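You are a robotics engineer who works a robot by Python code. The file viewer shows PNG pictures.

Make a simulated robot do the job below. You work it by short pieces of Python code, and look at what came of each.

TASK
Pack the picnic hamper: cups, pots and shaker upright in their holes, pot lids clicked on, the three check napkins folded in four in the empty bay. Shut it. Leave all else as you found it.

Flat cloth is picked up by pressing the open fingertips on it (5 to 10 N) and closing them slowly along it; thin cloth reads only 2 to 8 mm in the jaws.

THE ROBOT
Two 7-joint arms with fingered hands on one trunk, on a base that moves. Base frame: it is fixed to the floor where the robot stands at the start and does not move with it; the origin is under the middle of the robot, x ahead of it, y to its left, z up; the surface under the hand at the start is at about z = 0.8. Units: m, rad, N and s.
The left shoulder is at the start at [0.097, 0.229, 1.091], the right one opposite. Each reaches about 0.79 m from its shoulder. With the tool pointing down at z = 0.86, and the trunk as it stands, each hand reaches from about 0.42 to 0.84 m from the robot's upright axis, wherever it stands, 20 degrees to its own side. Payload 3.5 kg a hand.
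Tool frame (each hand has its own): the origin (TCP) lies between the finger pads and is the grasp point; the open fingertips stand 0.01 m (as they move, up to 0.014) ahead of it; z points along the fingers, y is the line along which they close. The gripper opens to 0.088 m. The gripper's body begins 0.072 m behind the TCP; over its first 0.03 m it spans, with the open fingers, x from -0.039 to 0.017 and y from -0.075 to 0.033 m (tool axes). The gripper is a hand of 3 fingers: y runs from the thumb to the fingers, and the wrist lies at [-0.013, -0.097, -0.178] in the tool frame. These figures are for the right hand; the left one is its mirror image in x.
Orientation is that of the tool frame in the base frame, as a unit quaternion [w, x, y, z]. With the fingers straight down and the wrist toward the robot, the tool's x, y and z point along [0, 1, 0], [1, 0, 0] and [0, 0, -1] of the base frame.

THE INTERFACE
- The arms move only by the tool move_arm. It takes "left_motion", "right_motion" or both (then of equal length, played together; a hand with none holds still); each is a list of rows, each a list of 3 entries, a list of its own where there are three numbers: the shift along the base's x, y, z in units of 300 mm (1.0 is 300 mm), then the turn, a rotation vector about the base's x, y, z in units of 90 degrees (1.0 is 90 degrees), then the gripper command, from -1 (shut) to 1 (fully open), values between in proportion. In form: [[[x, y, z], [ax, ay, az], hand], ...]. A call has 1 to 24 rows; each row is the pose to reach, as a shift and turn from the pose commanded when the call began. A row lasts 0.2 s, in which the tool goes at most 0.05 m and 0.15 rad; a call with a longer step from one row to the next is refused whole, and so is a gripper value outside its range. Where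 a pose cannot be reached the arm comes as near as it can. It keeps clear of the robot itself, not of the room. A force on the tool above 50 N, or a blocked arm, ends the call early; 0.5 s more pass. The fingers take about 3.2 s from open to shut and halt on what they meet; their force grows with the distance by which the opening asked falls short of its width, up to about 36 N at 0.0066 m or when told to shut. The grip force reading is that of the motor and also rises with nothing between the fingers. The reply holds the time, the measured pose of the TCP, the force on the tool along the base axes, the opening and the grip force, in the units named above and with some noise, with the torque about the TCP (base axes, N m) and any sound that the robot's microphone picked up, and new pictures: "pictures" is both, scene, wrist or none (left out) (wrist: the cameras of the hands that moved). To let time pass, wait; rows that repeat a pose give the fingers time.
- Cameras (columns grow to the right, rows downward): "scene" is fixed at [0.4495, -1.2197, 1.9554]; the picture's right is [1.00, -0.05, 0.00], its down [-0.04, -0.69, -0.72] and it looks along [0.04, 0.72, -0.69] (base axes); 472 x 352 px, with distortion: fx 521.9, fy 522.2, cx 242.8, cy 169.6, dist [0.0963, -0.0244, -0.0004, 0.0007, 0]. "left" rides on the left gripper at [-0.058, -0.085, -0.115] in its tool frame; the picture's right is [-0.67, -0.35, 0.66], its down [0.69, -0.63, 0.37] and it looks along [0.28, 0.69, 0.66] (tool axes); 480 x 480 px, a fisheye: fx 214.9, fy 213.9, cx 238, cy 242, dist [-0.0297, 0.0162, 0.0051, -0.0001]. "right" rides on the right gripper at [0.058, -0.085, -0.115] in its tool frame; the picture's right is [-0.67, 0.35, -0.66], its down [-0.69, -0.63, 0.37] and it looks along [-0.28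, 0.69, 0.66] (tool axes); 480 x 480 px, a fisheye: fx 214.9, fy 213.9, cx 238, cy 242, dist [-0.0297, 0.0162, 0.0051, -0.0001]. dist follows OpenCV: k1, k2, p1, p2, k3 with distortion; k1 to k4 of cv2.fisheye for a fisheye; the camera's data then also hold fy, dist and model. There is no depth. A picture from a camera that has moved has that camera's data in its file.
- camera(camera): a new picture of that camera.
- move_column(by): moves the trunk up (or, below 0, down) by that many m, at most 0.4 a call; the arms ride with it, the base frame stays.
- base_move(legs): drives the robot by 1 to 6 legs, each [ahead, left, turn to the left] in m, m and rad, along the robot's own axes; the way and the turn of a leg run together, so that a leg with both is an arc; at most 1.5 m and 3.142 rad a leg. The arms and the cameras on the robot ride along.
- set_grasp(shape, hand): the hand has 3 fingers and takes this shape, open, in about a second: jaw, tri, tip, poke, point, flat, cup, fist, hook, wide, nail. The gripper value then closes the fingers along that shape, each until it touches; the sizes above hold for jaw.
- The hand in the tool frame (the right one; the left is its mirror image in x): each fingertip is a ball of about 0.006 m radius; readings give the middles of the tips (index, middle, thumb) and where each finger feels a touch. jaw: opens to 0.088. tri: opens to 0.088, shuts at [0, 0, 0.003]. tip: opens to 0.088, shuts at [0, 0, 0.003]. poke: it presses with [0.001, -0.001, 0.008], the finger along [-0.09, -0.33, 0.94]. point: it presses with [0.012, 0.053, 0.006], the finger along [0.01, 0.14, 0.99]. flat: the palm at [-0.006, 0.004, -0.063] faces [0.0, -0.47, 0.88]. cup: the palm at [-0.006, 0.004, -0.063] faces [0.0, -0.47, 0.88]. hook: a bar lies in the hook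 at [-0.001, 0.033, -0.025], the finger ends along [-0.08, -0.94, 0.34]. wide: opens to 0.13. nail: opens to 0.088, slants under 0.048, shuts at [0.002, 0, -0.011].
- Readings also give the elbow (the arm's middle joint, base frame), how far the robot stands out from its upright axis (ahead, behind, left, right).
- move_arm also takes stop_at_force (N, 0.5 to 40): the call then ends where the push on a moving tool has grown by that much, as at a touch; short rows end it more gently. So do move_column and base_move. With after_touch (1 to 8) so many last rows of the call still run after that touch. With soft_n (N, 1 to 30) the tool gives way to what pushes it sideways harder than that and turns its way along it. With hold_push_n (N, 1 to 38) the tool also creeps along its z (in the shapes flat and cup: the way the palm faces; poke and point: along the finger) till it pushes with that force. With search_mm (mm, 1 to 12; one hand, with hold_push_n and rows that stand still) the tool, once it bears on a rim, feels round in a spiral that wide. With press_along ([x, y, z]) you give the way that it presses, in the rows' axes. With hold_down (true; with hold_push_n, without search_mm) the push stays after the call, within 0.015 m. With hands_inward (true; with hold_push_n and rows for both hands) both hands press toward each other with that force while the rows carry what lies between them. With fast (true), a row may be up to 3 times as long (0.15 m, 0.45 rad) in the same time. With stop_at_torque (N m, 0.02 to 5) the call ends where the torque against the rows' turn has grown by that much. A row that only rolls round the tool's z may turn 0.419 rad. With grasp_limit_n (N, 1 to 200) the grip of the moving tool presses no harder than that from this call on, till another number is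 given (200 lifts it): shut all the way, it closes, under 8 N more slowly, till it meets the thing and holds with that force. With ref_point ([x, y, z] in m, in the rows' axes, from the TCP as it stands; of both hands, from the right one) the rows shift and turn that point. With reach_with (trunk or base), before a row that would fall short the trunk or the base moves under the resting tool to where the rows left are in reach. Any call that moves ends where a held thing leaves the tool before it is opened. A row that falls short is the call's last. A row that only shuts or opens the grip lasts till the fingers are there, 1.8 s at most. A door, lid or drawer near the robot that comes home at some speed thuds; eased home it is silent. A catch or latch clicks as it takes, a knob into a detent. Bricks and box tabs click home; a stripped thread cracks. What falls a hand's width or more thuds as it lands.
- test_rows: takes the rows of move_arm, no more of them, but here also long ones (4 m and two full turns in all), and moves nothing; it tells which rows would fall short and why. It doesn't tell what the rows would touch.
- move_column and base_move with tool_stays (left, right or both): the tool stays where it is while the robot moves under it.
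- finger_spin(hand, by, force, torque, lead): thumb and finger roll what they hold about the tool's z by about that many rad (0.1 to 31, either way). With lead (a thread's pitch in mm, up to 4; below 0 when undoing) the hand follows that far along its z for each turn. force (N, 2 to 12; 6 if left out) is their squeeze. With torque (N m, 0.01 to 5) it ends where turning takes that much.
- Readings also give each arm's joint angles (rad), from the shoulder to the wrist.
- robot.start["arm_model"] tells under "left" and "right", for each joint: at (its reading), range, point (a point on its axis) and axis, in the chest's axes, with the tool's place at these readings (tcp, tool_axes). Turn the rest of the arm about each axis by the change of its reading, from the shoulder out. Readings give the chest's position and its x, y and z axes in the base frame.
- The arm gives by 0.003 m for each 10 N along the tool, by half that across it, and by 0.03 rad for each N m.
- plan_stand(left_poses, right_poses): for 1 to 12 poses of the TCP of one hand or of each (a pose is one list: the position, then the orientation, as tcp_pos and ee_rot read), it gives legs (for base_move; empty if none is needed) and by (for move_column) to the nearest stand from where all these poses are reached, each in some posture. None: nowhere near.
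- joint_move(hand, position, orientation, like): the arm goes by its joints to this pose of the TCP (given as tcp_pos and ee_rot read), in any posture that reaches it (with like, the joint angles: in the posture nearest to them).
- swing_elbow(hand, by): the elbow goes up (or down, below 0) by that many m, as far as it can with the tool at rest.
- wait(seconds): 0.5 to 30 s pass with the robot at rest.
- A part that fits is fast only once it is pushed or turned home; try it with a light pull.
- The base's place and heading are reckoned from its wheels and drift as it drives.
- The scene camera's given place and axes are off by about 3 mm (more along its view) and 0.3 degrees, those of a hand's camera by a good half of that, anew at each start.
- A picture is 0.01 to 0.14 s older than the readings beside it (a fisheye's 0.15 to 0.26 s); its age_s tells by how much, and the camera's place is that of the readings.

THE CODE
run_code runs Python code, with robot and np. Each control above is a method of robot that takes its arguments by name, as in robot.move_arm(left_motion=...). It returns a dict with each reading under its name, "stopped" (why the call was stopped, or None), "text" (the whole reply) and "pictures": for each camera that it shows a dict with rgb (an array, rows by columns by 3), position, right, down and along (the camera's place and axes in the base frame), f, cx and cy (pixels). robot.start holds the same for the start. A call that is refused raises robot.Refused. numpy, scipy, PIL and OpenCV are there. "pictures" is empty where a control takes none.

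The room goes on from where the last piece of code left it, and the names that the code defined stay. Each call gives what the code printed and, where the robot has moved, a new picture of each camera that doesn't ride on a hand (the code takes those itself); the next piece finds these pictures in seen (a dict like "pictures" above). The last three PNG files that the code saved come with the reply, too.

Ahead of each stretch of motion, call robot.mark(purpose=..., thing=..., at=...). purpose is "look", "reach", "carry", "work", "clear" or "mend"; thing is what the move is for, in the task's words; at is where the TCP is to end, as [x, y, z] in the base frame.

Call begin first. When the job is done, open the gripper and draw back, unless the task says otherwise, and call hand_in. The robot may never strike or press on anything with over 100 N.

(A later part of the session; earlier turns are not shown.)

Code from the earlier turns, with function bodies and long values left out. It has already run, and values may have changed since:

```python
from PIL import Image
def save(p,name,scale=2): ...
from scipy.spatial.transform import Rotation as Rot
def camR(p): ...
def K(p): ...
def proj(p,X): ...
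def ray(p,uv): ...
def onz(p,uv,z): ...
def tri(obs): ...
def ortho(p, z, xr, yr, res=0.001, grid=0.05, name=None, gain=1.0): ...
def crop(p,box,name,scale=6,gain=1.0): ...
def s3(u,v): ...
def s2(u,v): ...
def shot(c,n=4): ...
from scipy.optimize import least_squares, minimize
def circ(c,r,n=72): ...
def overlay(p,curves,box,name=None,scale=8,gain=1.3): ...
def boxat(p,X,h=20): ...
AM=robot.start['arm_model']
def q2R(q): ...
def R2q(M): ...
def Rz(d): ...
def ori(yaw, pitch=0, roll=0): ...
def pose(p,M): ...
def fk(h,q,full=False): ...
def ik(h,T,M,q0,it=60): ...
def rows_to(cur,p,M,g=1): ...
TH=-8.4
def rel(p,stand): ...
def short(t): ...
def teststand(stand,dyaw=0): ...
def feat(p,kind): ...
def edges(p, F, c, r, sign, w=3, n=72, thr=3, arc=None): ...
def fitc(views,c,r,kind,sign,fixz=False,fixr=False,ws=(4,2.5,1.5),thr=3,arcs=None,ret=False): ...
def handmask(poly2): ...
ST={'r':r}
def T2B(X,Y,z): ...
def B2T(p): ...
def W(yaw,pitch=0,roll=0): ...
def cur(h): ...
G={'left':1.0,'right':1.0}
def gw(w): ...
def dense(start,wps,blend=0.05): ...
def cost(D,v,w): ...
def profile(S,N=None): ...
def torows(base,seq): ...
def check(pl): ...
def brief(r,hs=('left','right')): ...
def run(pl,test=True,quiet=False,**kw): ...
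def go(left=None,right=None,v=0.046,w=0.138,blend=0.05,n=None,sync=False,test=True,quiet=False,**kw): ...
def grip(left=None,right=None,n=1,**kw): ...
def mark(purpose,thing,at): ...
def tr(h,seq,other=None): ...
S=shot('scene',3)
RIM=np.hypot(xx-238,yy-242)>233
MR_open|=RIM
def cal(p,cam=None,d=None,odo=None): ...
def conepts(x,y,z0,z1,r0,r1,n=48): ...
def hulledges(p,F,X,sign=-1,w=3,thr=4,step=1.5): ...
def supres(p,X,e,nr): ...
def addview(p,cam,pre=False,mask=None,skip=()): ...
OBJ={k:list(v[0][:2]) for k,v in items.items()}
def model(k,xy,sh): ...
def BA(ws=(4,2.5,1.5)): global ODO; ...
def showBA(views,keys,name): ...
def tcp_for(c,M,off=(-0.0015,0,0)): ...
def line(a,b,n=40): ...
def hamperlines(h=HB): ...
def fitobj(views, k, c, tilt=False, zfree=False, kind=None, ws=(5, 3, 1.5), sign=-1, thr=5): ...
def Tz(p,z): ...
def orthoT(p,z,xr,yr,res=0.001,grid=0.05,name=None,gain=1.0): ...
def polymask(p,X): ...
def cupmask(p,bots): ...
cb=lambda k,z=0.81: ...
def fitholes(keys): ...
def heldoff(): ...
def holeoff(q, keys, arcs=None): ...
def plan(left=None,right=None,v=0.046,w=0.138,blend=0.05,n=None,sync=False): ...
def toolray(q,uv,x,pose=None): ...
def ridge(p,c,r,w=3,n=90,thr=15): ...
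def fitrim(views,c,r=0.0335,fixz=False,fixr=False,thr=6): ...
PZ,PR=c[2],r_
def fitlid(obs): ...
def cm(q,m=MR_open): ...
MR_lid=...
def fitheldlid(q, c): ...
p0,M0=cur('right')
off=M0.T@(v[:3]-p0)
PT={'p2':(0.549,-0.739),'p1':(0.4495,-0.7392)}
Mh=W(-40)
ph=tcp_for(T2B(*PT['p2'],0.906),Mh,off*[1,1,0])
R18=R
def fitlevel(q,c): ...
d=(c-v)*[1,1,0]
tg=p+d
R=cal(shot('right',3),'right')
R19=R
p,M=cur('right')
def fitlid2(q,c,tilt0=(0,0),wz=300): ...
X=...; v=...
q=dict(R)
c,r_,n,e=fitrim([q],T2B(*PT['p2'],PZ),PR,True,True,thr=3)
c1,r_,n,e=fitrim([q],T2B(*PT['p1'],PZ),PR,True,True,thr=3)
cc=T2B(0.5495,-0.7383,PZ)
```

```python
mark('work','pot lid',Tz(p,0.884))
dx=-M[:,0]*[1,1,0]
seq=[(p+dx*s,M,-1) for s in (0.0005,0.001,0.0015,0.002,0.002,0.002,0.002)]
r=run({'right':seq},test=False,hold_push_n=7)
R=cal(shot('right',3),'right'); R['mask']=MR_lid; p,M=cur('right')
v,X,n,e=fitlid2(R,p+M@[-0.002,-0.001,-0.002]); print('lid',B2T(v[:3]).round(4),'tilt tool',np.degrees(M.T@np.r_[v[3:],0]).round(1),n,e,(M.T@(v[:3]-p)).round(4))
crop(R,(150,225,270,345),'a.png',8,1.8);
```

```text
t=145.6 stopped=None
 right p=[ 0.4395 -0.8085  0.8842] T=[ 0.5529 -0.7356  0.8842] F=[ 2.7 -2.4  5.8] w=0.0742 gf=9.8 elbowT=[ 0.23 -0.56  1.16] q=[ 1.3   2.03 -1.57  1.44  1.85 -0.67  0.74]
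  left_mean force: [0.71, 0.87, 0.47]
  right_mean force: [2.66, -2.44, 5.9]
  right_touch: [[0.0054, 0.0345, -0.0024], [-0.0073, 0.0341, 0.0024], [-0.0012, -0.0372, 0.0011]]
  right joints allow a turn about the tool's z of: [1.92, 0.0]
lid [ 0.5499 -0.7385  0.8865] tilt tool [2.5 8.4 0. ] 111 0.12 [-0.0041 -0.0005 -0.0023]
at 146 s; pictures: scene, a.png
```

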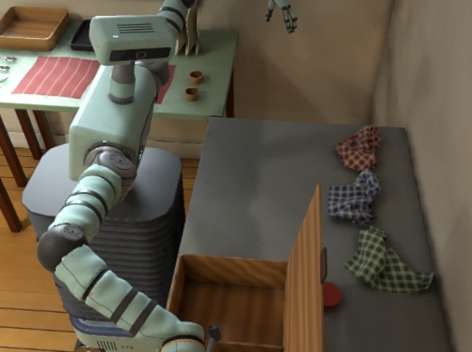

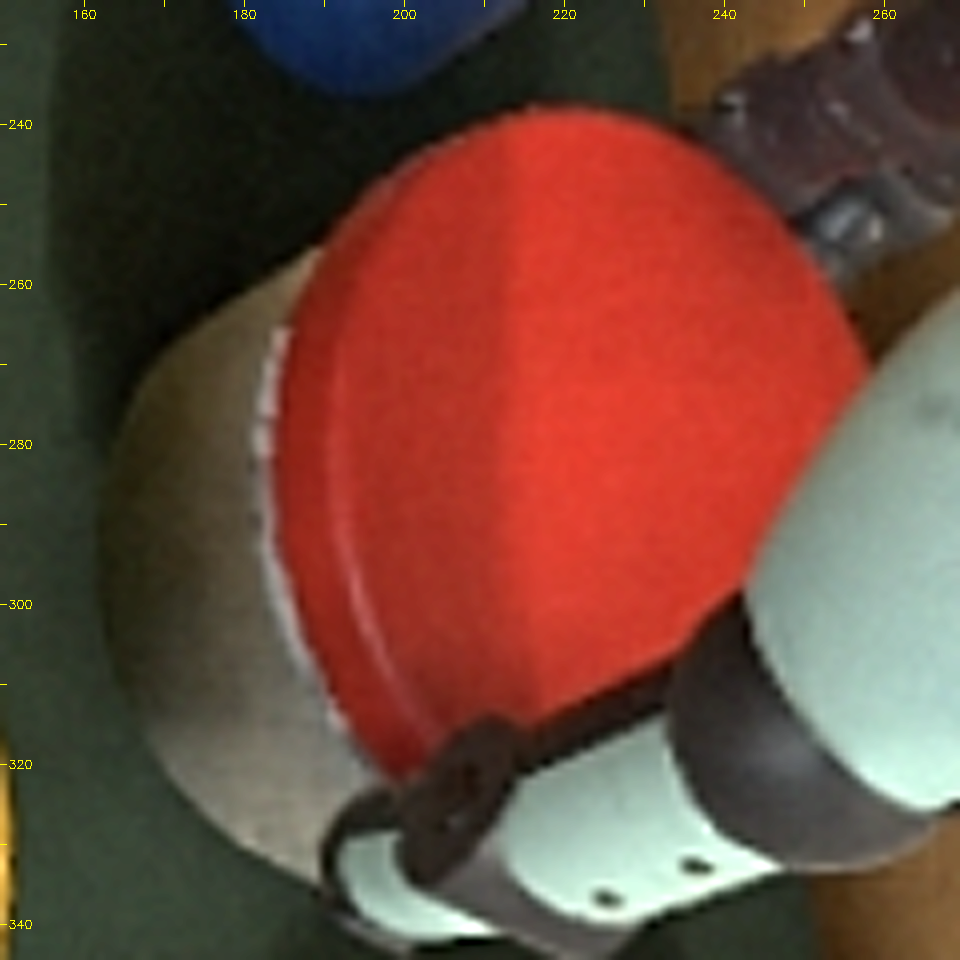

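```python
p,M=cur('right')
dx=-M[:,0]*[1,1,0]; dy=M[:,1]*[1,1,0]
seq=[(p+dx*0.0035*s+dy*0.0005*s+[0,0,0.0008],M@Rot.from_euler('y',-5*t,degrees=True).as_matrix(),-1) for s,t in ((0.2,0),(0.5,0),(0.8,0.2),(1,0.4),(1,0.6),(1,0.8),(1,1),(1,1),(1,1),(1,1))]
r=run({'right':seq},test=False,hold_push_n=4)
def lidlook(name='a.png'):
    global R
    R=cal(shot('right',3),'right'); R['mask']=MR_lid; p,M=cur('right')
    v,X,n,e=fitlid2(R,p+M@[-0.002,-0.001,-0.002]); print('lid',B2T(v[:3]).round(4),'tilt (about tool x,y)',np.degrees(M.T@np.r_[v[3:],0]).round(1),n,e,(M.T@(v[:3]-p)).round(4))
    crop(R,(150,225,270,345),name,8,1.8)
    print('F tool',(M.T@np.array(ST['r']['right_wrist_force'])).round(1))
lidlook()
```

```text
t=147.8 stopped=None
 right p=[ 0.4373 -0.8113  0.8819] T=[ 0.5511 -0.7387  0.8819] F=[ 1.2 -0.8  3.1] w=0.0742 gf=10.6 elbowT=[ 0.23 -0.56  1.16] q=[ 1.29  2.02 -1.54  1.46  1.72 -0.74  0.84]
  left_mean force: [0.57, 0.69, 0.95]
  right_mean force: [1.2, -0.68, 2.9]
  right_touch: [[0.005, 0.0342, -0.003], [-0.0084, 0.0329, 0.0027], [-0.0005, -0.0365, -0.0007]]
  right joints allow a turn about the tool's z of: [2.094, -0.175]
lid [ 0.548  -0.7411  0.8849] tilt (about tool x,y) [ 0.8  0.8 -0.1] 113 0.09 [-0.0041 -0.0008 -0.0027]
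F tool [ 0.1  1.4 -3.1]
at 148 s; pictures: scene, a.png
```

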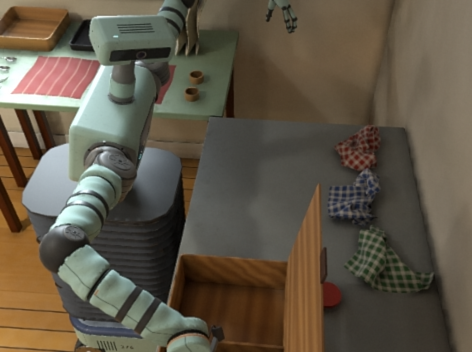

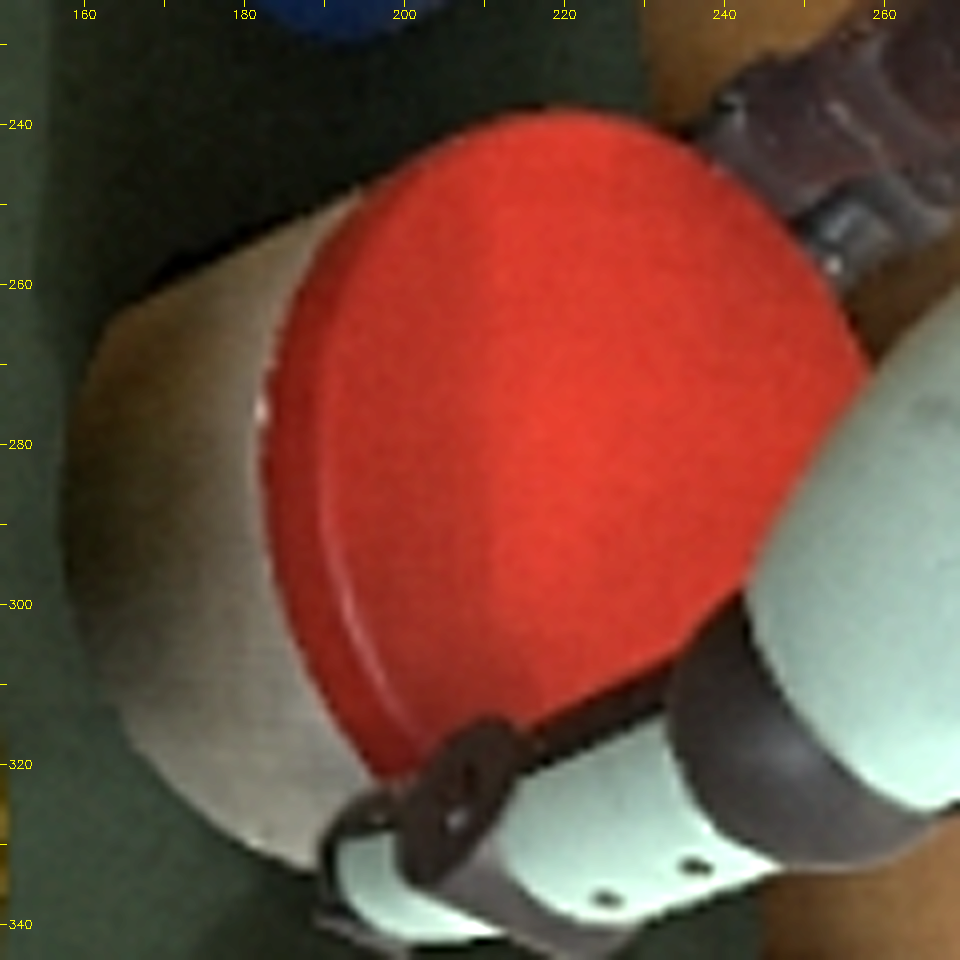

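```python
p,M=cur('right')
r=run({'right':[(p,M,-1)]*8},test=False,hold_push_n=16,grasp_limit_n=18)
print(r['text'])
lidlook()
```

```text
t=149.6 stopped=None
 right p=[ 0.4371 -0.8106  0.8799] T=[ 0.5508 -0.7381  0.8799] F=[ 2.3 -1.8 15.6] w=0.0731 gf=17.9 elbowT=[ 0.23 -0.56  1.16] q=[ 1.28  2.01 -1.55  1.46  1.71 -0.72  0.85]
  left_mean force: [0.86, 1.1, 1.11]
  right_mean force: [2.51, -1.44, 12.47]
  right_touch: [[0.0047, 0.0343, -0.0013], [-0.0092, 0.0339, 0.0037], [-0.0015, -0.037, 0.0009]]
  right joints allow a turn about the tool's z of: [1.92, 0.0]
time: 149.6
left_tcp_pos: [0.6515, 0.3112, 1.1202]
left_ee_rot: [0.003, 0.934, 0.358, -0.002]
left_wrist_force: [0.9, 1.3, 1.2]
left_mean force: [0.86, 1.1, 1.11]
left_torque: [0.16, 0.14, 0.0]
left_width: 0.0875
left_grip_force: 0.1
left_shape: jaw
left_fingertips: [[-0.0053, 0.0484, 0.0024], [0.0084, 0.0506, 0.0028], [-0.0005, -0.0502, 0.001]]
left_joint angles: [1.784, 1.848, -1.087, 1.477, 2.719, -1.742, 0.026]
left_elbow: [0.34, 0.432, 1.172]
right_tcp_pos: [0.4371, -0.8106, 0.8799]
right_ee_rot: [0.019, 0.935, 0.352, -0.038]
right_wrist_force: [2.3, -1.8, 15.6]
right_mean force: [2.51, -1.44, 12.47]
right_torque: [0.05, 0.0, -0.04]
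right_width: 0.0731
right_grip_force: 17.9
right_shape: jaw
right_fingertips: [[0.0049, 0.0378, 0.0043], [-0.0092, 0.037, 0.0029], [-0.0006, -0.0398, 0.0034]]
right_touch: [[0.0047, 0.0343, -0.0013], [-0.0092, 0.0339, 0.0037], [-0.0015, -0.037, 0.0009]]
right_joint angles: [1.279, 2.009, -1.546, 1.459, 1.71, -0.719, 0.848]
right_elbow: [0.147, -0.589, 1.159]
right joints allow a turn about the tool's z of: [1.92, 0.0]
trunk travel left (down, up): [-0.148, 0.306]
robot x, y, heading: [0.1099, -0.0559, -0.146]
stands out: [0.55, 0.25, 0.59, 0.75]
chest position: [0.1532, -0.0579, 1.065]
chest axes: [[0.9592, -0.1384, -0.2464], [0.1422, 0.9898, -0.0025], [0.2443, -0.0327, 0.9692]]
lid [ 0.5479 -0.7409  0.884 ] tilt (about tool x,y) [ 0.8  1.8 -0.1] 112 0.12 [-0.0045 -0.0004 -0.0038]
F tool [ -0.8   3.  -15.6]
at 150 s; pictures: scene, a.png
```

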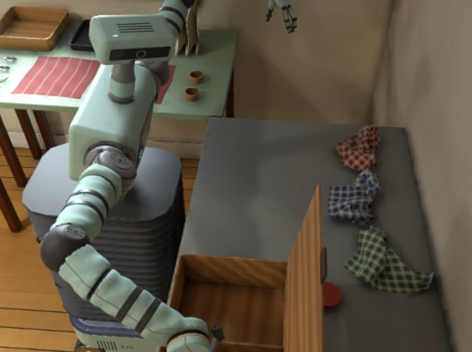

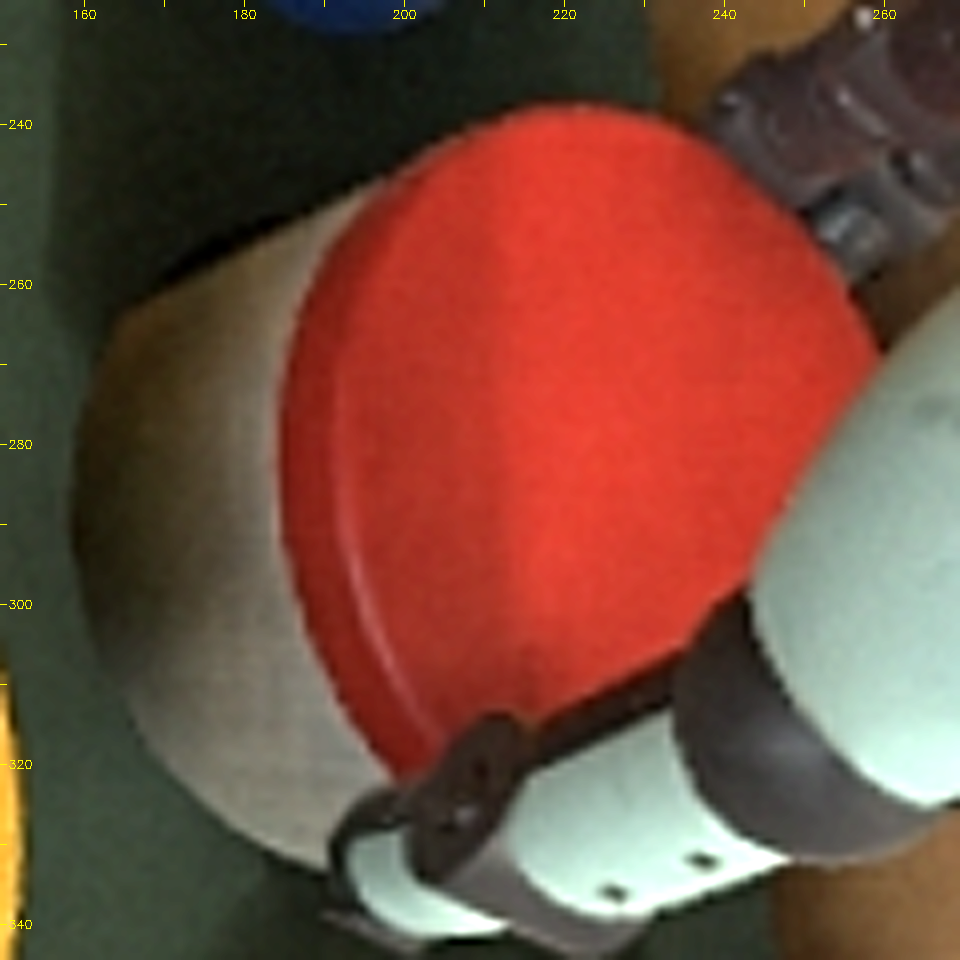

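```python
p,M=cur('right')
r=run({'right':[(p,M,-1)]*8},test=False,hold_push_n=30,grasp_limit_n=26)
lidlook()
```

```text
t=151.5 stopped=None
 right p=[ 0.4371 -0.8107  0.8731] T=[ 0.5508 -0.7382  0.8731] F=[ 3.  -2.1 27.5] w=0.0696 gf=26.0 elbowT=[ 0.24 -0.56  1.16] q=[ 1.26  2.   -1.56  1.45  1.7  -0.69  0.85]
  left_mean force: [0.89, 1.36, 1.57]
  right_mean force: [2.98, -1.3, 23.77]
  right_touch: [[0.0064, 0.0342, -0.0107], [-0.0101, 0.0328, 0.003], [-0.001, -0.0364, -0.0026]]
  right joints allow a turn about the tool's z of: [1.92, 0.0]
lid [ 0.5526 -0.7492  0.8753] tilt (about tool x,y) [-2.7 -2.   0.2] 62 0.07 [-0.0074  0.0085 -0.0015]
F tool [ -1.4   3.9 -27.4]
at 151 s; pictures: scene, a.png
```

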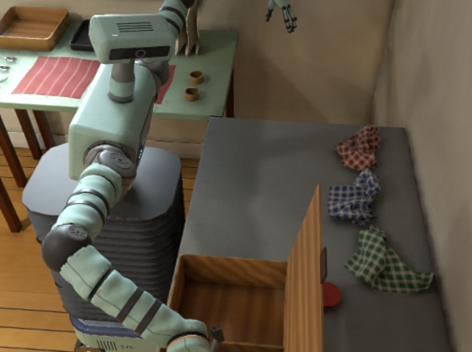

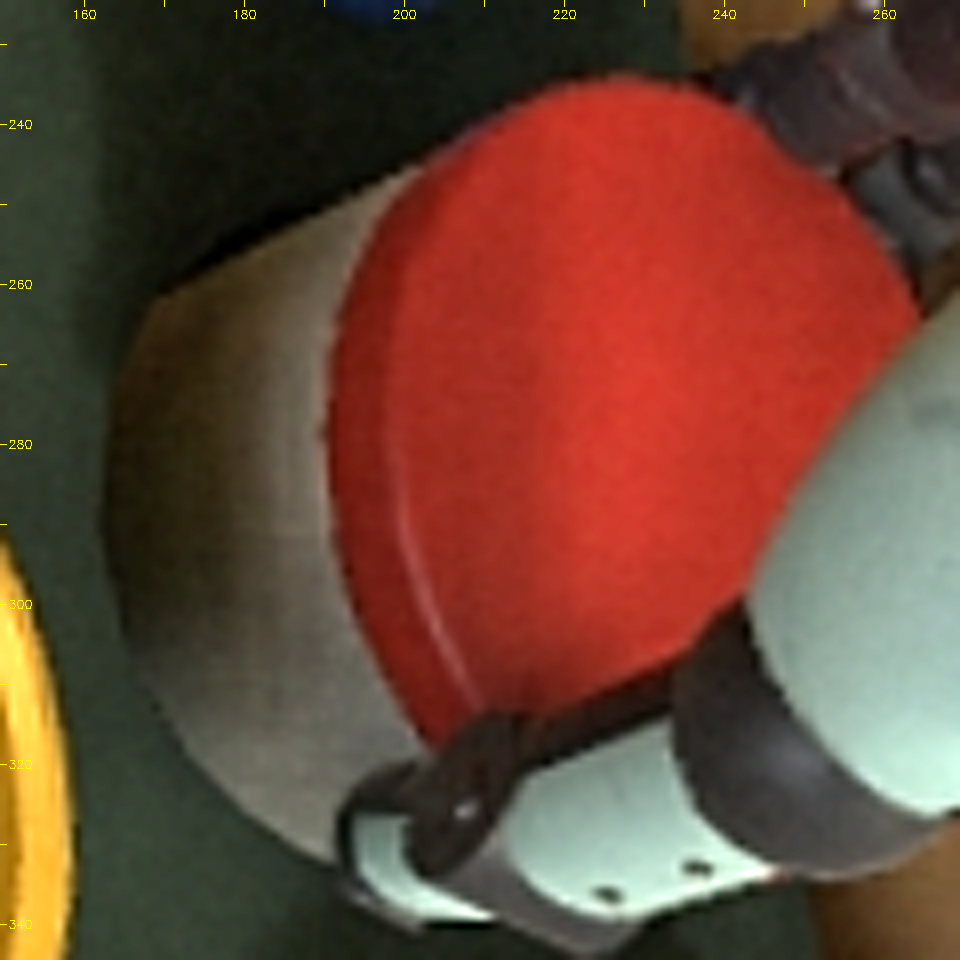

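```python
R20=R
v,X,n,e=fitlid2(R,T2B(0.548,-0.741,0.884),wz=30); print(B2T(v[:3]).round(4),np.degrees(v[3:]),n,e)
p,M=cur('right')
mark('work','pot lid',Tz(p,0.893))
r=grip(right=1.0)
Mh=W(-40); pc=tcp_for(T2B(0.548,-0.7405,0.8838),Mh,(-0.0025,-0.0008,0))
r=go(right=[(pc,Mh)],v=0.01,w=0.05)
R=cal(shot('right',4),'right'); R21=R; R['mask']=MR_open
v,X,n,e=fitlid2(R,T2B(0.548,-0.741,0.884),wz=30); print(B2T(v[:3]).round(4),np.degrees(v[3:]),n,e)
overlay(R,[X[:96:2],X[192::2]],(150,225,270,345),'a.png',8,1.8);
```

```text
[ 0.5475 -0.7401  0.8856] [2.30534726 0.17146188] 108 0.08
t=154.1 stopped=None
 right p=[ 0.4383 -0.8134  0.874 ] T=[ 0.5524 -0.7406  0.874 ] F=[ 0.8 -0.4  0. ] w=0.0871 gf=0.1 elbowT=[ 0.23 -0.56  1.16] q=[ 1.26  2.   -1.54  1.46  1.69 -0.7   0.86]
  left_mean force: [0.97, 0.46, 2.22]
  right_mean force: [0.94, -0.34, 0.64]
  right joints allow a turn about the tool's z of: [1.92, 0.0]
  heard: snap
t=155.2 stopped=None
 right p=[ 0.4336 -0.8113  0.8685] T=[ 0.5475 -0.7393  0.8685] F=[ 0.1  0.6 -0.3] w=0.0815 gf=0.1 elbowT=[ 0.23 -0.56  1.16] q=[ 1.25  2.01 -1.57  1.43  1.88 -0.64  0.7 ]
  right joints allow a turn about the tool's z of: [1.92, 0.0]
[ 0.5483 -0.7412  0.885 ] [ 1.44566062 -0.00567236] 125 0.1
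at 157 s; pictures: scene, a.png
```

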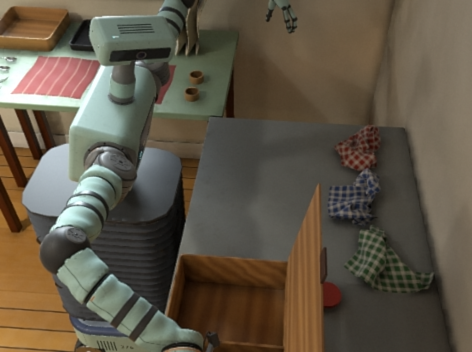

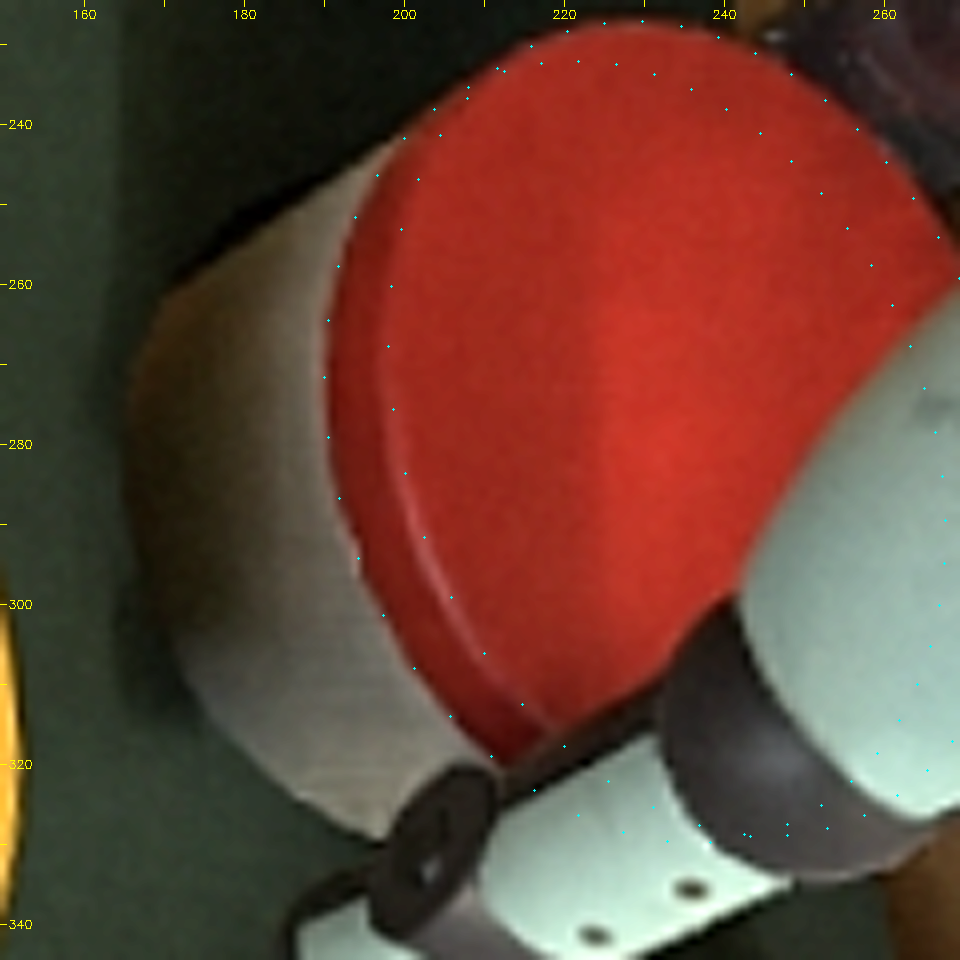

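```python
def cmdoff(h):
    t=robot.test_rows(**{h+'_motion':[[[0,0,0],[0,0,0],G[h]]]}); k=[x for x in t if x.startswith(h+' fingertips')][0]
    p=np.array(ST['r'][h+'_tcp_pos']);M=q2R(ST['r'][h+'_ee_rot'])
    return (np.array(t[k])-(p+np.array(ST['r'][h+'_fingertips'])@M.T)).mean(0)
print('commanded - measured',cmdoff('right').round(4))
r=go(right=[(pc,Mh)],v=0.01,w=0.05)
print('commanded - measured',cmdoff('right').round(4))
p,M=cur('right')
assert abs(p[2]-pc[2])<0.002
r=grip(right=-1,grasp_limit_n=8)
Ra=cal(shot('right',3),'right')
p,M=cur('right')
r=go(right=[(p+[0,0,0.008],M)],v=0.004,stop_at_force=6)
Rb=cal(shot('right',3),'right')
Image.fromarray(np.hstack([crop(q,(140,215,280,355),None,5,1.8) for q in (Ra,Rb)])).save('a.png')
```

```text
commanded - measured [-0.0012 -0.0001 -0.0009]
t=160.8 stopped=None
 right p=[ 0.4361 -0.8116  0.8829] T=[ 0.55   -0.7392  0.8829] F=[-0.6  0.   0.2] w=0.0815 gf=0.1 elbowT=[ 0.23 -0.56  1.16] q=[ 1.26  2.03 -1.55  1.44  1.87 -0.66  0.71]
  right joints allow a turn about the tool's z of: [1.92, 0.0]
commanded - measured [-0.0011 -0.0001 -0.    ]
t=162.9 stopped=None
 right p=[ 0.436  -0.8116  0.8826] T=[ 0.5499 -0.7392  0.8826] F=[-0.5  0.2  0.2] w=0.0633 gf=7.7 elbowT=[ 0.23 -0.56  1.16] q=[ 1.26  2.03 -1.55  1.44  1.87 -0.66  0.71]
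  left_mean force: [1.2, 0.38, 1.91]
  right_mean force: [-0.63, 0.0, 0.17]
  right_touch: [[0.005, 0.0357, 0.0031], [-0.0097, 0.0358, 0.003], [-0.0011, -0.0334, 0.0022]]
  right joints allow a turn about the tool's z of: [1.92, 0.0]
t=164.1 stopped=None
 right p=[ 0.4355 -0.8119  0.8914] T=[ 0.5494 -0.7396  0.8914] F=[-0.4 -0.2 -0.9] w=0.0640 gf=8.2 elbowT=[ 0.22 -0.56  1.16] q=[ 1.27  2.04 -1.53  1.44  1.88 -0.69  0.7 ]
  right_touch: [[0.0046, 0.0363, 0.0027], [-0.0085, 0.0355, 0.0022], [-0.0009, -0.0338, 0.0013]]
  right joints allow a turn about the tool's z of: [1.92, 0.0]
at 164 s; pictures: scene, a.png
```

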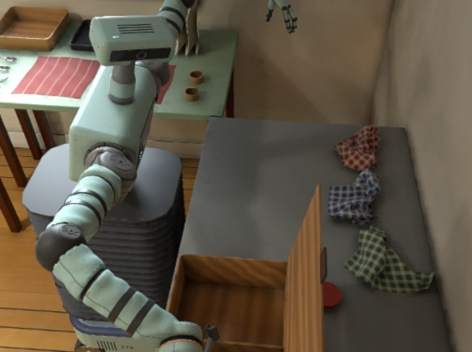

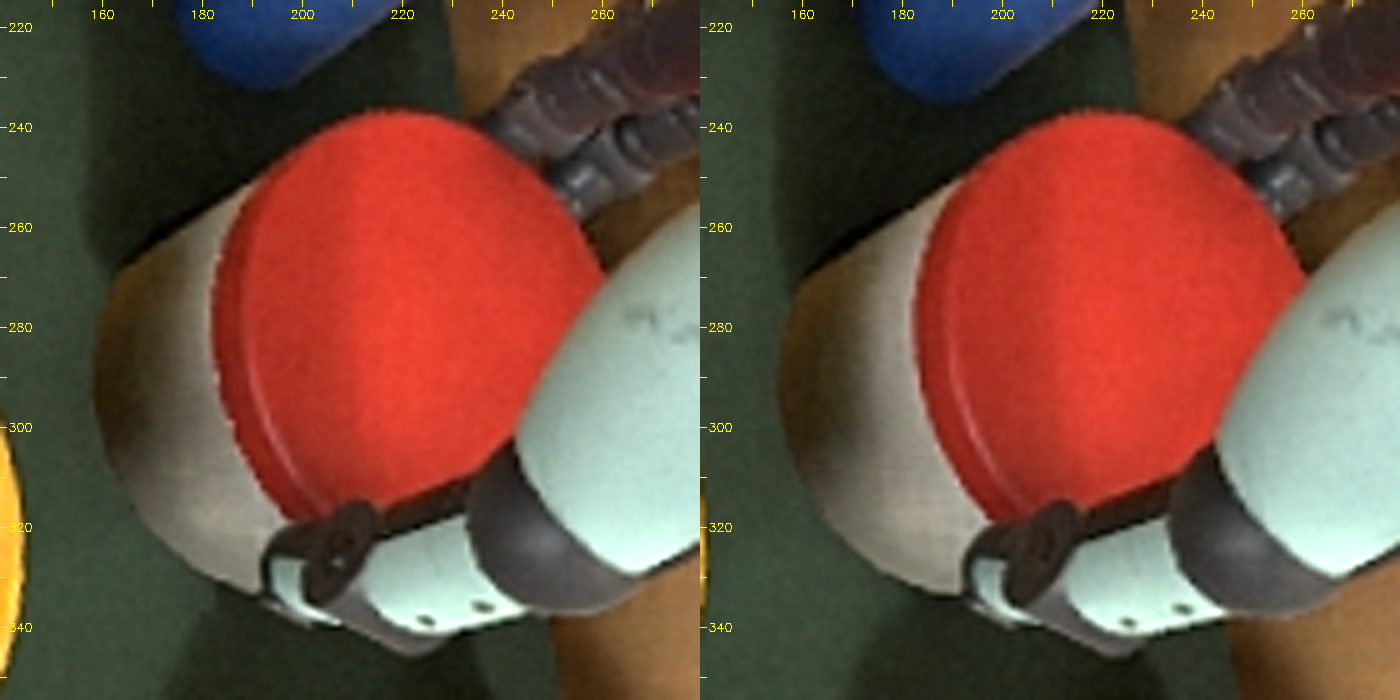

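```python
p,M=cur('right')
r=go(right=[(p+[0,0,-0.012],M)],v=0.004,stop_at_force=5)
p,M=cur('right')
mark('clear','pot lid',Tz(p,0.95))
r=grip(right=1.0)
print(cmdoff('right').round(4), B2T([*OBJ['lid2'],0.81]))
# arm-to-hamper clearance model
def chest():
    return np.array(ST['r']['chest position']),np.array(ST['r']['chest axes']).T
def armpts(h,q):
    Cp,Ca=chest(); T,M,pts,_=fk(h,q,True); return Cp+pts@Ca.T,Cp+Ca@T,Ca@M
def ikw(h,p,M,q0):
    Cp,Ca=chest(); return ik(h,Ca.T@(np.array(p)-Cp),Ca.T@M,q0)
LIDA=np.array([0.66,0.922]);LIDB=np.array([0.708,1.188])
def dist_hamper(X,lidopen=True):
    X=np.atleast_2d(X)@Rz(-TH).T
    lo=np.array([0.39,-0.80,0.8]);hi=np.array([0.664,-0.369,0.92])
    d1=np.linalg.norm(np.maximum(0,np.maximum(lo-X,X-hi)),axis=1)
    ab=LIDB-LIDA; t=np.clip(((X[:,[0,2]]-LIDA)@ab)/(ab@ab),0,1); dxz=np.maximum(0,np.linalg.norm(X[:,[0,2]]-LIDA-t[:,None]*ab,axis=1)-0.006)
    dy=np.maximum(0,np.maximum(X[:,1]+0.369,-0.80-X[:,1]))
    return d1,np.hypot(dxz,dy)
def clearance(h,q):
    pts,T,M=armpts(h,q); s=1 if h=='right' else -1
    seg=lambda a,b:np.linspace(a,b,12)
    parts={'upper':(seg(pts[1],pts[3]),0.05),'fore':(seg(pts[3],pts[5]),0.05),'wrist':(seg(pts[5],T+M@[-0.012*s,-0.045,-0.11]),0.045),'cam':(T+M@[0.058*s,-0.085,-0.115],0.02),'palm':(seg(T+M@[-0.008*s,-0.03,-0.1],T+M@[-0.002*s,0.015,-0.065]),0.026),'fing':(seg(T+M@[-0.002*s,0.05,-0.028],T+M@[-0.002*s,0.05,0.003]),0.018),'thumb':(seg(T+M@[0,-0.04,-0.05],T+M@[0,-0.05,0]),0.012)}
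    return {k:tuple(round(float(d.min()-rr),3) for d in dist_hamper(X)) for k,(X,rr) in parts.items()}
def simelbow(h,p,M,ez,q0):
    # posture with the elbow at height ez
    Cp,Ca=chest(); lo,hi=np.array(AM[h]['range']).T
    def f(q):
        pts,T,Mm=armpts(h,q); return np.r_[T-p,0.2*Rot.from_matrix(M@Mm.T).as_rotvec(),0.3*(pts[3,2]-ez)]
    s=least_squares(f,np.clip(q0,lo+.03,hi-.03),bounds=(lo,hi)); return s.x,np.linalg.norm(s.fun[:6])
for yaw in (-30,-45,-60,-75):
  for ez in (1.0,1.1):
    q,e=simelbow('right',np.array([*OBJ['lid2'],0.814]),W(yaw),ez,[1.3,1.0,-1,1.5,1.3,-1.6,2.2])
    print(yaw,ez,round(e,4),q.round(2),B2T(armpts('right',q)[0][3]).round(2),clearance('right',q))
```

```text
t=165.7 stopped=stopped in row 5 (right hand): the force on the tool changed by as much as was asked; the commanded pose now lies on the row's line, as far along as the tool got
 right p=[ 0.436  -0.8111  0.8825] T=[ 0.5498 -0.7387  0.8825] F=[0.1 0.  0.9] w=0.0640 gf=8.2 elbowT=[ 0.23 -0.56  1.16] q=[ 1.26  2.03 -1.54  1.44  1.86 -0.66  0.72]
  right_touch: [[0.0049, 0.0348, 0.003], [-0.0089, 0.0364, 0.0028], [-0.001, -0.0339, 0.0026]]
  right joints allow a turn about the tool's z of: [1.92, 0.0]
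  stopped in row 5 (right hand): the force on the tool changed by as much as was asked; the commanded pose now lies on the row's line, as far along as the tool got
t=167.3 stopped=None
 right p=[ 0.4359 -0.8115  0.8818] T=[ 0.5498 -0.7391  0.8818] F=[ 0.  -0.4  0.9] w=0.0798 gf=0.2 elbowT=[ 0.23 -0.56  1.16] q=[ 1.26  2.03 -1.54  1.44  1.86 -0.66  0.71]
  left_mean force: [1.34, 0.61, 1.77]
  right_mean force: [0.11, -0.19, 1.07]
  right joints allow a turn about the tool's z of: [1.92, 0.0]
[-0.001   0.0002 -0.0002] [ 0.76222973 -0.38806689  0.81      ]
-30 1.0 0.0 [ 1.14  1.11 -0.85  1.52  1.22 -1.55  1.67] [ 0.42 -0.49  1.  ] {'upper': (0.03, 0.194), 'fore': (0.023, -0.032), 'wrist': (0.002, -0.031), 'cam': (0.072, 0.069), 'palm': (0.042, 0.041), 'fing': (0.123, 0.141), 'thumb': (0.043, 0.071)}
-30 1.1 0.0 [ 1.66  1.23 -1.67  1.53  1.34 -1.16  1.8 ] [ 0.44 -0.48  1.1 ] {'upper': (0.122, 0.193), 'fore': (0.025, -0.032), 'wrist': (0.002, -0.031), 'cam': (0.072, 0.069), 'palm': (0.042, 0.041), 'fing': (0.123, 0.141), 'thumb': (0.043, 0.071)}
-45 1.0 0.0 [ 1.2   1.05 -0.9   1.47  1.26 -1.77  2.  ] [ 0.44 -0.47  1.  ] {'upper': (0.03, 0.178), 'fore': (0.024, -0.022), 'wrist': (0.01, -0.009), 'cam': (0.094, 0.091), 'palm': (0.045, 0.044), 'fing': (0.114, 0.134), 'thumb': (0.053, 0.076)}
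-45 1.1 0.0 [ 1.69  1.16 -1.7   1.48  1.44 -1.37  2.1 ] [ 0.45 -0.46  1.1 ] {'upper': (0.121, 0.178), 'fore': (0.035, -0.021), 'wrist': (0.01, -0.009), 'cam': (0.094, 0.091), 'palm': (0.045, 0.044), 'fing': (0.114, 0.134), 'thumb': (0.053, 0.076)}
-60 1.0 0.0 [ 1.26  0.98 -0.94  1.38  1.36 -1.98  2.3 ] [ 0.45 -0.45  1.  ] {'upper': (0.03, 0.161), 'fore': (0.025, -0.016), 'wrist': (0.021, 0.011), 'cam': (0.115, 0.111), 'palm': (0.05, 0.049), 'fing': (0.103, 0.125), 'thumb': (0.065, 0.084)}
-60 1.1 0.0 [ 1.73  1.07 -1.74  1.39  1.58 -1.55  2.35] [ 0.47 -0.44  1.1 ] {'upper': (0.12, 0.162), 'fore': (0.046, -0.014), 'wrist': (0.021, 0.011), 'cam': (0.115, 0.111), 'palm': (0.05, 0.049), 'fing': (0.103, 0.125), 'thumb': (0.065, 0.084)}
-75 1.0 0.0 [ 1.32  0.9  -0.95  1.25  1.48 -2.19  2.59] [ 0.47 -0.43  1.  ] {'upper': (0.03, 0.145), 'fore': (0.026, -0.013), 'wrist': (0.033, 0.028), 'cam': (0.134, 0.129), 'palm': (0.057, 0.055), 'fing': (0.091, 0.115), 'thumb': (0.078, 0.093)}
-75 1.1 0.0 [ 1.76  0.98 -1.8   1.25  1.77 -1.69  2.57] [ 0.49 -0.42  1.1 ] {'upper': (0.121, 0.147), 'fore': (0.056, -0.009), 'wrist': (0.033, 0.028), 'cam': (0.134, 0.129), 'palm': (0.057, 0.055), 'fing': (0.091, 0.115), 'thumb': (0.078, 0.093)}
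at 168 s; pictures: scene
```

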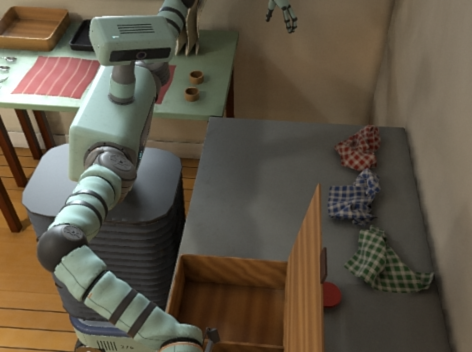

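```python
_chest=chest
def trial(dY,yaws,ezs,roll=0):
    global chest
    chest=lambda:(_chest()[0]+T2B(0,dY,0),_chest()[1])
    for yaw in yaws:
      for ez in ezs:
        q,e=simelbow('right',np.array([*OBJ['lid2'],0.814]),W(yaw,0,roll),ez,[1.3,1.0,-1,1.5,1.3,-1.6,2.2]); c=clearance('right',q)
        print(dY,yaw,ez,round(e,4),q.round(2),B2T(armpts('right',q)[0][3]).round(2),{k:c[k] for k in ('upper','fore','wrist')})
    chest=_chest
trial(0,(-75,-90),(1.14,1.17))
trial(0.08,(-60,-75),(1.0,1.05,1.1))
trial(0.11,(-60,-75),(1.0,1.05,1.1))
p,M=cur('right')
for dY in (0.08,0.11):
    s=T2B(0,-dY,0)
    print(dY,tr('right',[(Tz(p,0.97),M),(T2B(0.56,-0.3,0.98)+s,W(-45)),(T2B(0.72,-0.25,0.9)+s,W(-70)),(T2B(0.762,-0.388,0.83)+s,W(-70)),(T2B(0.762,-0.388,0.814)+s,W(-70)),(T2B(0.72,-0.25,0.9)+s,W(-70)),(T2B(0.56,-0.3,0.98)+s,W(-45)),(T2B(0.4495,-0.739,0.97)+s,W(-45)),(T2B(0.4495,-0.739,0.87)+s,W(-45))]))
```

```text
0 -75 1.14 0.0 [ 1.97  0.9  -2.2   1.25  1.92 -1.43  2.5 ] [ 0.49 -0.38  1.14] {'upper': (0.146, 0.146), 'fore': (0.063, -0.001), 'wrist': (0.033, 0.028)}
0 -75 1.17 0.0002 [ 2.12  0.75 -2.57  1.24  2.11 -1.17  2.4 ] [ 0.5  -0.34  1.17] {'upper': (0.165, 0.145), 'fore': (0.068, 0.01), 'wrist': (0.033, 0.028)}
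0 -90 1.14 0.0 [ 2.01  0.74 -2.41  1.07  2.25 -1.47  2.59] [ 0.51 -0.34  1.14] {'upper': (0.152, 0.133), 'fore': (0.077, 0.011), 'wrist': (0.045, 0.041)}
0 -90 1.17 0.0023 [ 2.07  0.69 -2.57  1.09  2.35 -1.35  2.53] [ 0.51 -0.33  1.15] {'upper': (0.16, 0.137), 'fore': (0.08, 0.017), 'wrist': (0.043, 0.039)}
0.08 -60 1.0 0.0 [ 1.17  1.08 -0.83  1.29  1.27 -1.81  2.06] [ 0.43 -0.4   1.  ] {'upper': (0.03, 0.184), 'fore': (0.027, -0.006), 'wrist': (0.021, 0.011)}
0.08 -60 1.05 0.0 [ 1.4   1.17 -1.26  1.3   1.41 -1.62  2.11] [ 0.44 -0.4   1.05] {'upper': (0.08, 0.186), 'fore': (0.042, -0.006), 'wrist': (0.021, 0.011)}
0.08 -60 1.1 0.0 [ 1.68  1.19 -1.75  1.3   1.54 -1.39  2.13] [ 0.45 -0.39  1.1 ] {'upper': (0.126, 0.184), 'fore': (0.048, -0.004), 'wrist': (0.021, 0.011)}
0.08 -75 1.0 0.0 [ 1.24  1.   -0.86  1.17  1.35 -2.01  2.34] [ 0.45 -0.38  1.  ] {'upper': (0.03, 0.165), 'fore': (0.029, 0.002), 'wrist': (0.033, 0.028)}
0.08 -75 1.05 0.0 [ 1.46  1.09 -1.31  1.18  1.53 -1.8   2.37] [ 0.46 -0.38  1.05] {'upper': (0.08, 0.167), 'fore': (0.05, 0.001), 'wrist': (0.033, 0.028)}
0.08 -75 1.1 0.0 [ 1.73  1.09 -1.82  1.18  1.71 -1.54  2.36] [ 0.47 -0.37  1.1 ] {'upper': (0.129, 0.165), 'fore': (0.06, 0.005), 'wrist': (0.033, 0.028)}
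0.11 -60 1.0 0.0 [ 1.15  1.1  -0.79  1.24  1.24 -1.74  1.96] [ 0.42 -0.38  1.  ] {'upper': (0.03, 0.191), 'fore': (0.028, -0.001), 'wrist': (0.021, 0.011)}
0.11 -60 1.05 0.0 [ 1.37  1.2  -1.24  1.25  1.4  -1.55  2.01] [ 0.43 -0.38  1.05] {'upper': (0.08, 0.193), 'fore': (0.044, -0.002), 'wrist': (0.021, 0.011)}
0.11 -60 1.1 0.0 [ 1.67  1.21 -1.77  1.25  1.54 -1.31  2.04] [ 0.44 -0.37  1.1 ] {'upper': (0.129, 0.19), 'fore': (0.049, 0.0), 'wrist': (0.021, 0.011)}
0.11 -75 1.0 0.0 [ 1.22  1.02 -0.83  1.12  1.31 -1.94  2.23] [ 0.44 -0.36  1.  ] {'upper': (0.031, 0.171), 'fore': (0.031, 0.008), 'wrist': (0.033, 0.028)}
0.11 -75 1.05 0.0 [ 1.44  1.12 -1.3   1.13  1.51 -1.73  2.27] [ 0.45 -0.36  1.05] {'upper': (0.08, 0.174), 'fore': (0.053, 0.008), 'wrist': (0.033, 0.028)}
0.11 -75 1.1 0.0 [ 1.72  1.12 -1.85  1.13  1.7  -1.47  2.27] [ 0.46 -0.34  1.1 ] {'upper': (0.132, 0.172), 'fore': (0.062, 0.012), 'wrist': (0.033, 0.028)}
0.08 ok
0.11 ok
at 170 s; pictures: scene
```

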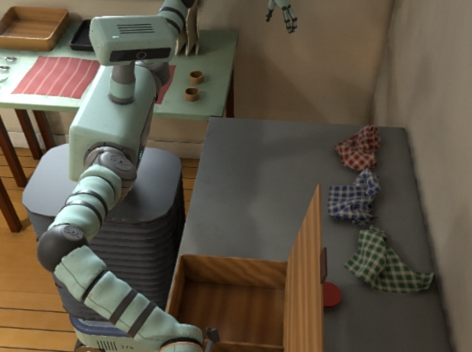

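```python
Sx=cal(shot('scene',3),'scene')
def drawarm(S_,h,q,box,name,rad=0.04):
    pts,T,M=armpts(h,q); cur_=[]
    for a,b in ((pts[1],pts[3]),(pts[3],pts[5]),(pts[5],T+M@[-0.012,-0.045,-0.11])):
        X=np.linspace(a,b,15); d=b-a; vv=X-S_['position']; nn=np.cross(vv,d); nn/=np.linalg.norm(nn,axis=1)[:,None]
        cur_+= [X,X+nn*rad,X-nn*rad]
    overlay(S_,cur_,box,name,5,1.2)
drawarm(Sx,'right',ST['r']['right_joint angles'],(10,150,260,352),'a.png')
Sb=cal(S,'scene'); drawarm(Sb,'right',[1.56,1.66,-1.02,2.52,2.42,-1.06,-0.12],(60,120,260,300),'b.png')
trial(0.10,(-85,-90,-100),(1.02,1.08))
```

```text
0.1 -85 1.02 0.0 [ 1.35  1.   -1.04  1.03  1.47 -2.    2.45] [ 0.46 -0.35  1.02] {'upper': (0.052, 0.158), 'fore': (0.048, 0.011), 'wrist': (0.041, 0.037)}
0.1 -85 1.08 0.0 [ 1.65  1.05 -1.68  1.03  1.75 -1.69  2.44] [ 0.47 -0.34  1.08] {'upper': (0.112, 0.159), 'fore': (0.064, 0.013), 'wrist': (0.041, 0.037)}
0.1 -90 1.02 0.0 [ 1.37  0.97 -1.05  0.96  1.51 -2.05  2.53] [ 0.47 -0.34  1.02] {'upper': (0.054, 0.153), 'fore': (0.051, 0.014), 'wrist': (0.045, 0.041)}
0.1 -90 1.08 0.0 [ 1.67  1.01 -1.73  0.97  1.82 -1.72  2.5 ] [ 0.48 -0.33  1.08] {'upper': (0.115, 0.154), 'fore': (0.068, 0.017), 'wrist': (0.045, 0.041)}
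0.1 -100 1.02 0.0 [ 1.42  0.89 -1.05  0.8   1.56 -2.13  2.65] [ 0.48 -0.32  1.02] {'upper': (0.063, 0.144), 'fore': (0.057, 0.019), 'wrist': (0.053, 0.049)}
0.1 -100 1.08 0.0 [ 1.72  0.92 -1.87  0.8   2.01 -1.76  2.58] [ 0.49 -0.3   1.08] {'upper': (0.123, 0.147), 'fore': (0.075, 0.024), 'wrist': (0.053, 0.049)}
at 173 s; pictures: a.png, b.png
```

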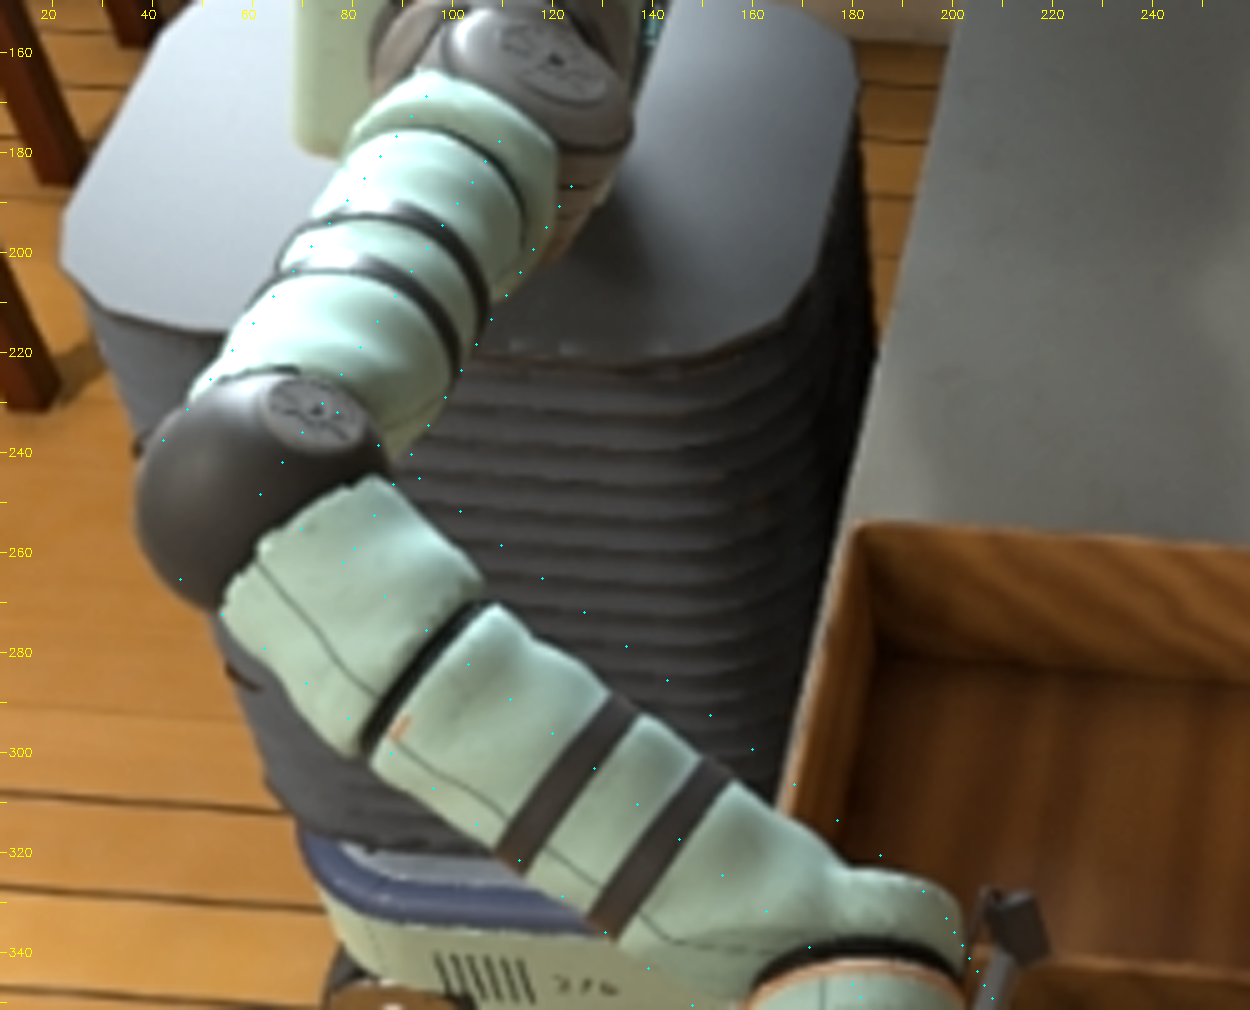

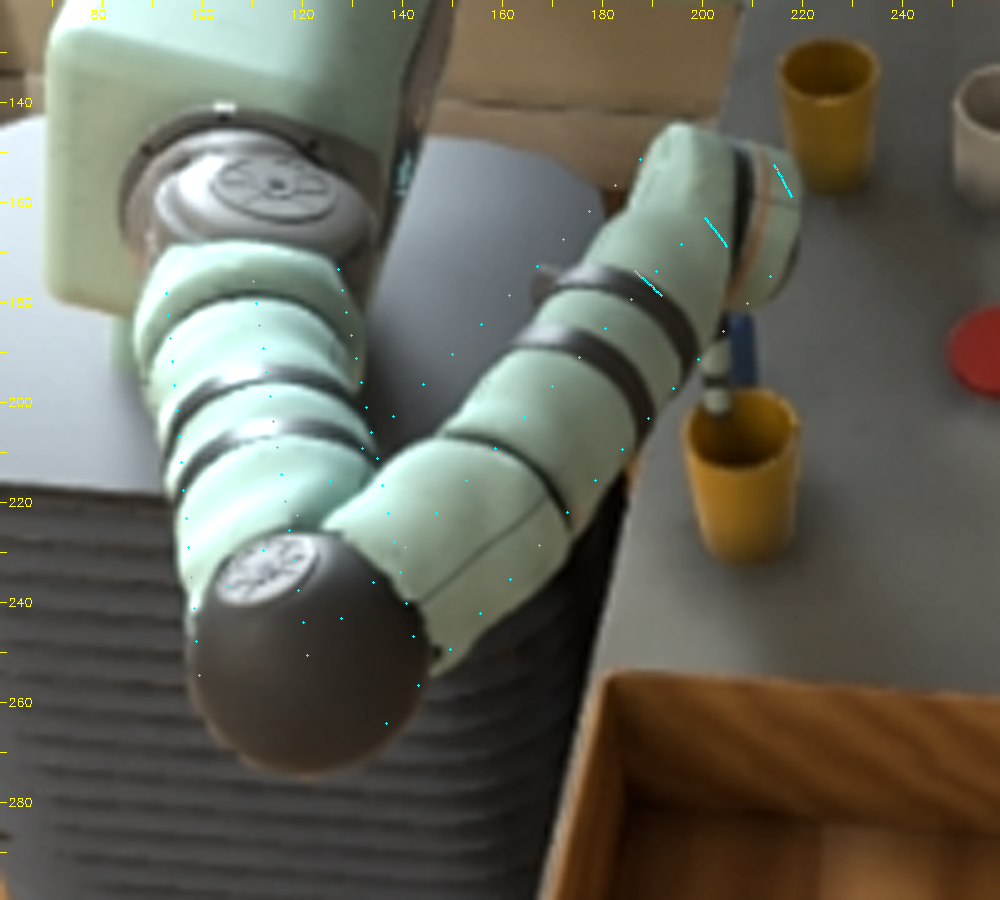

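```python
p,M=cur('right')
mark('reach','pot lid',[*OBJ['lid2'],0.814])
r=go(right=[(Tz(p,0.97),M),(T2B(0.60,-0.50,0.975),W(-55)),(T2B(0.625,-0.36,0.965),W(-70))],blend=[0.035,0.06],v=0.048)
r=robot.base_move(legs=[[0,0.10,0]]); ST['r']=r; brief(r); print(r['robot x, y, heading'])
R=shot('right',4); R['cam']='right'; R22=R; Rc=cm(R); L=shot('left',4); L['cam']='left'; L3=L
v,X,n,e=fitlevel(Rc,[*OBJ['lid2'],0.8153]); print(v.round(4),OBJ['lid2'],n,e)
save(Rc,'a.png'); save(L,'b.png')
```

```text
t=177.0 stopped=None
 right p=[ 0.5662 -0.4468  0.9648] T=[ 0.6254 -0.3593  0.9648] F=[ 0.3 -0.3  1.3] w=0.0798 gf=0.0 elbowT=[ 0.4  -0.5   1.18] q=[ 2.    1.42 -1.58  2.02  2.18 -2.29  3.02]
  right joints allow a turn about the tool's z of: [0.0, -2.793]
t=178.9 stopped=None
 left p=[0.6659 0.4113 1.1199] T=[0.5987 0.5042 1.1199] F=[ 0.8 -0.1  1.6] w=0.0875 gf=0.0 elbowT=[0.27 0.58 1.17] q=[ 1.84  1.86 -1.14  1.48  2.72 -1.74  0.02]
 right p=[ 0.5807 -0.3449  0.9661] T=[ 0.6249 -0.2564  0.9661] F=[0.5 0.  1.1] w=0.0798 gf=0.1 elbowT=[ 0.4  -0.4   1.18] q=[ 2.    1.42 -1.58  2.03  2.18 -2.29  3.02]
[0.1206, 0.0434, -0.14]
[ 0.6976 -0.4947  0.8153] [ 0.6973628  -0.49525267] 120 0.25
at 183 s; pictures: scene, a.png, b.png
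```

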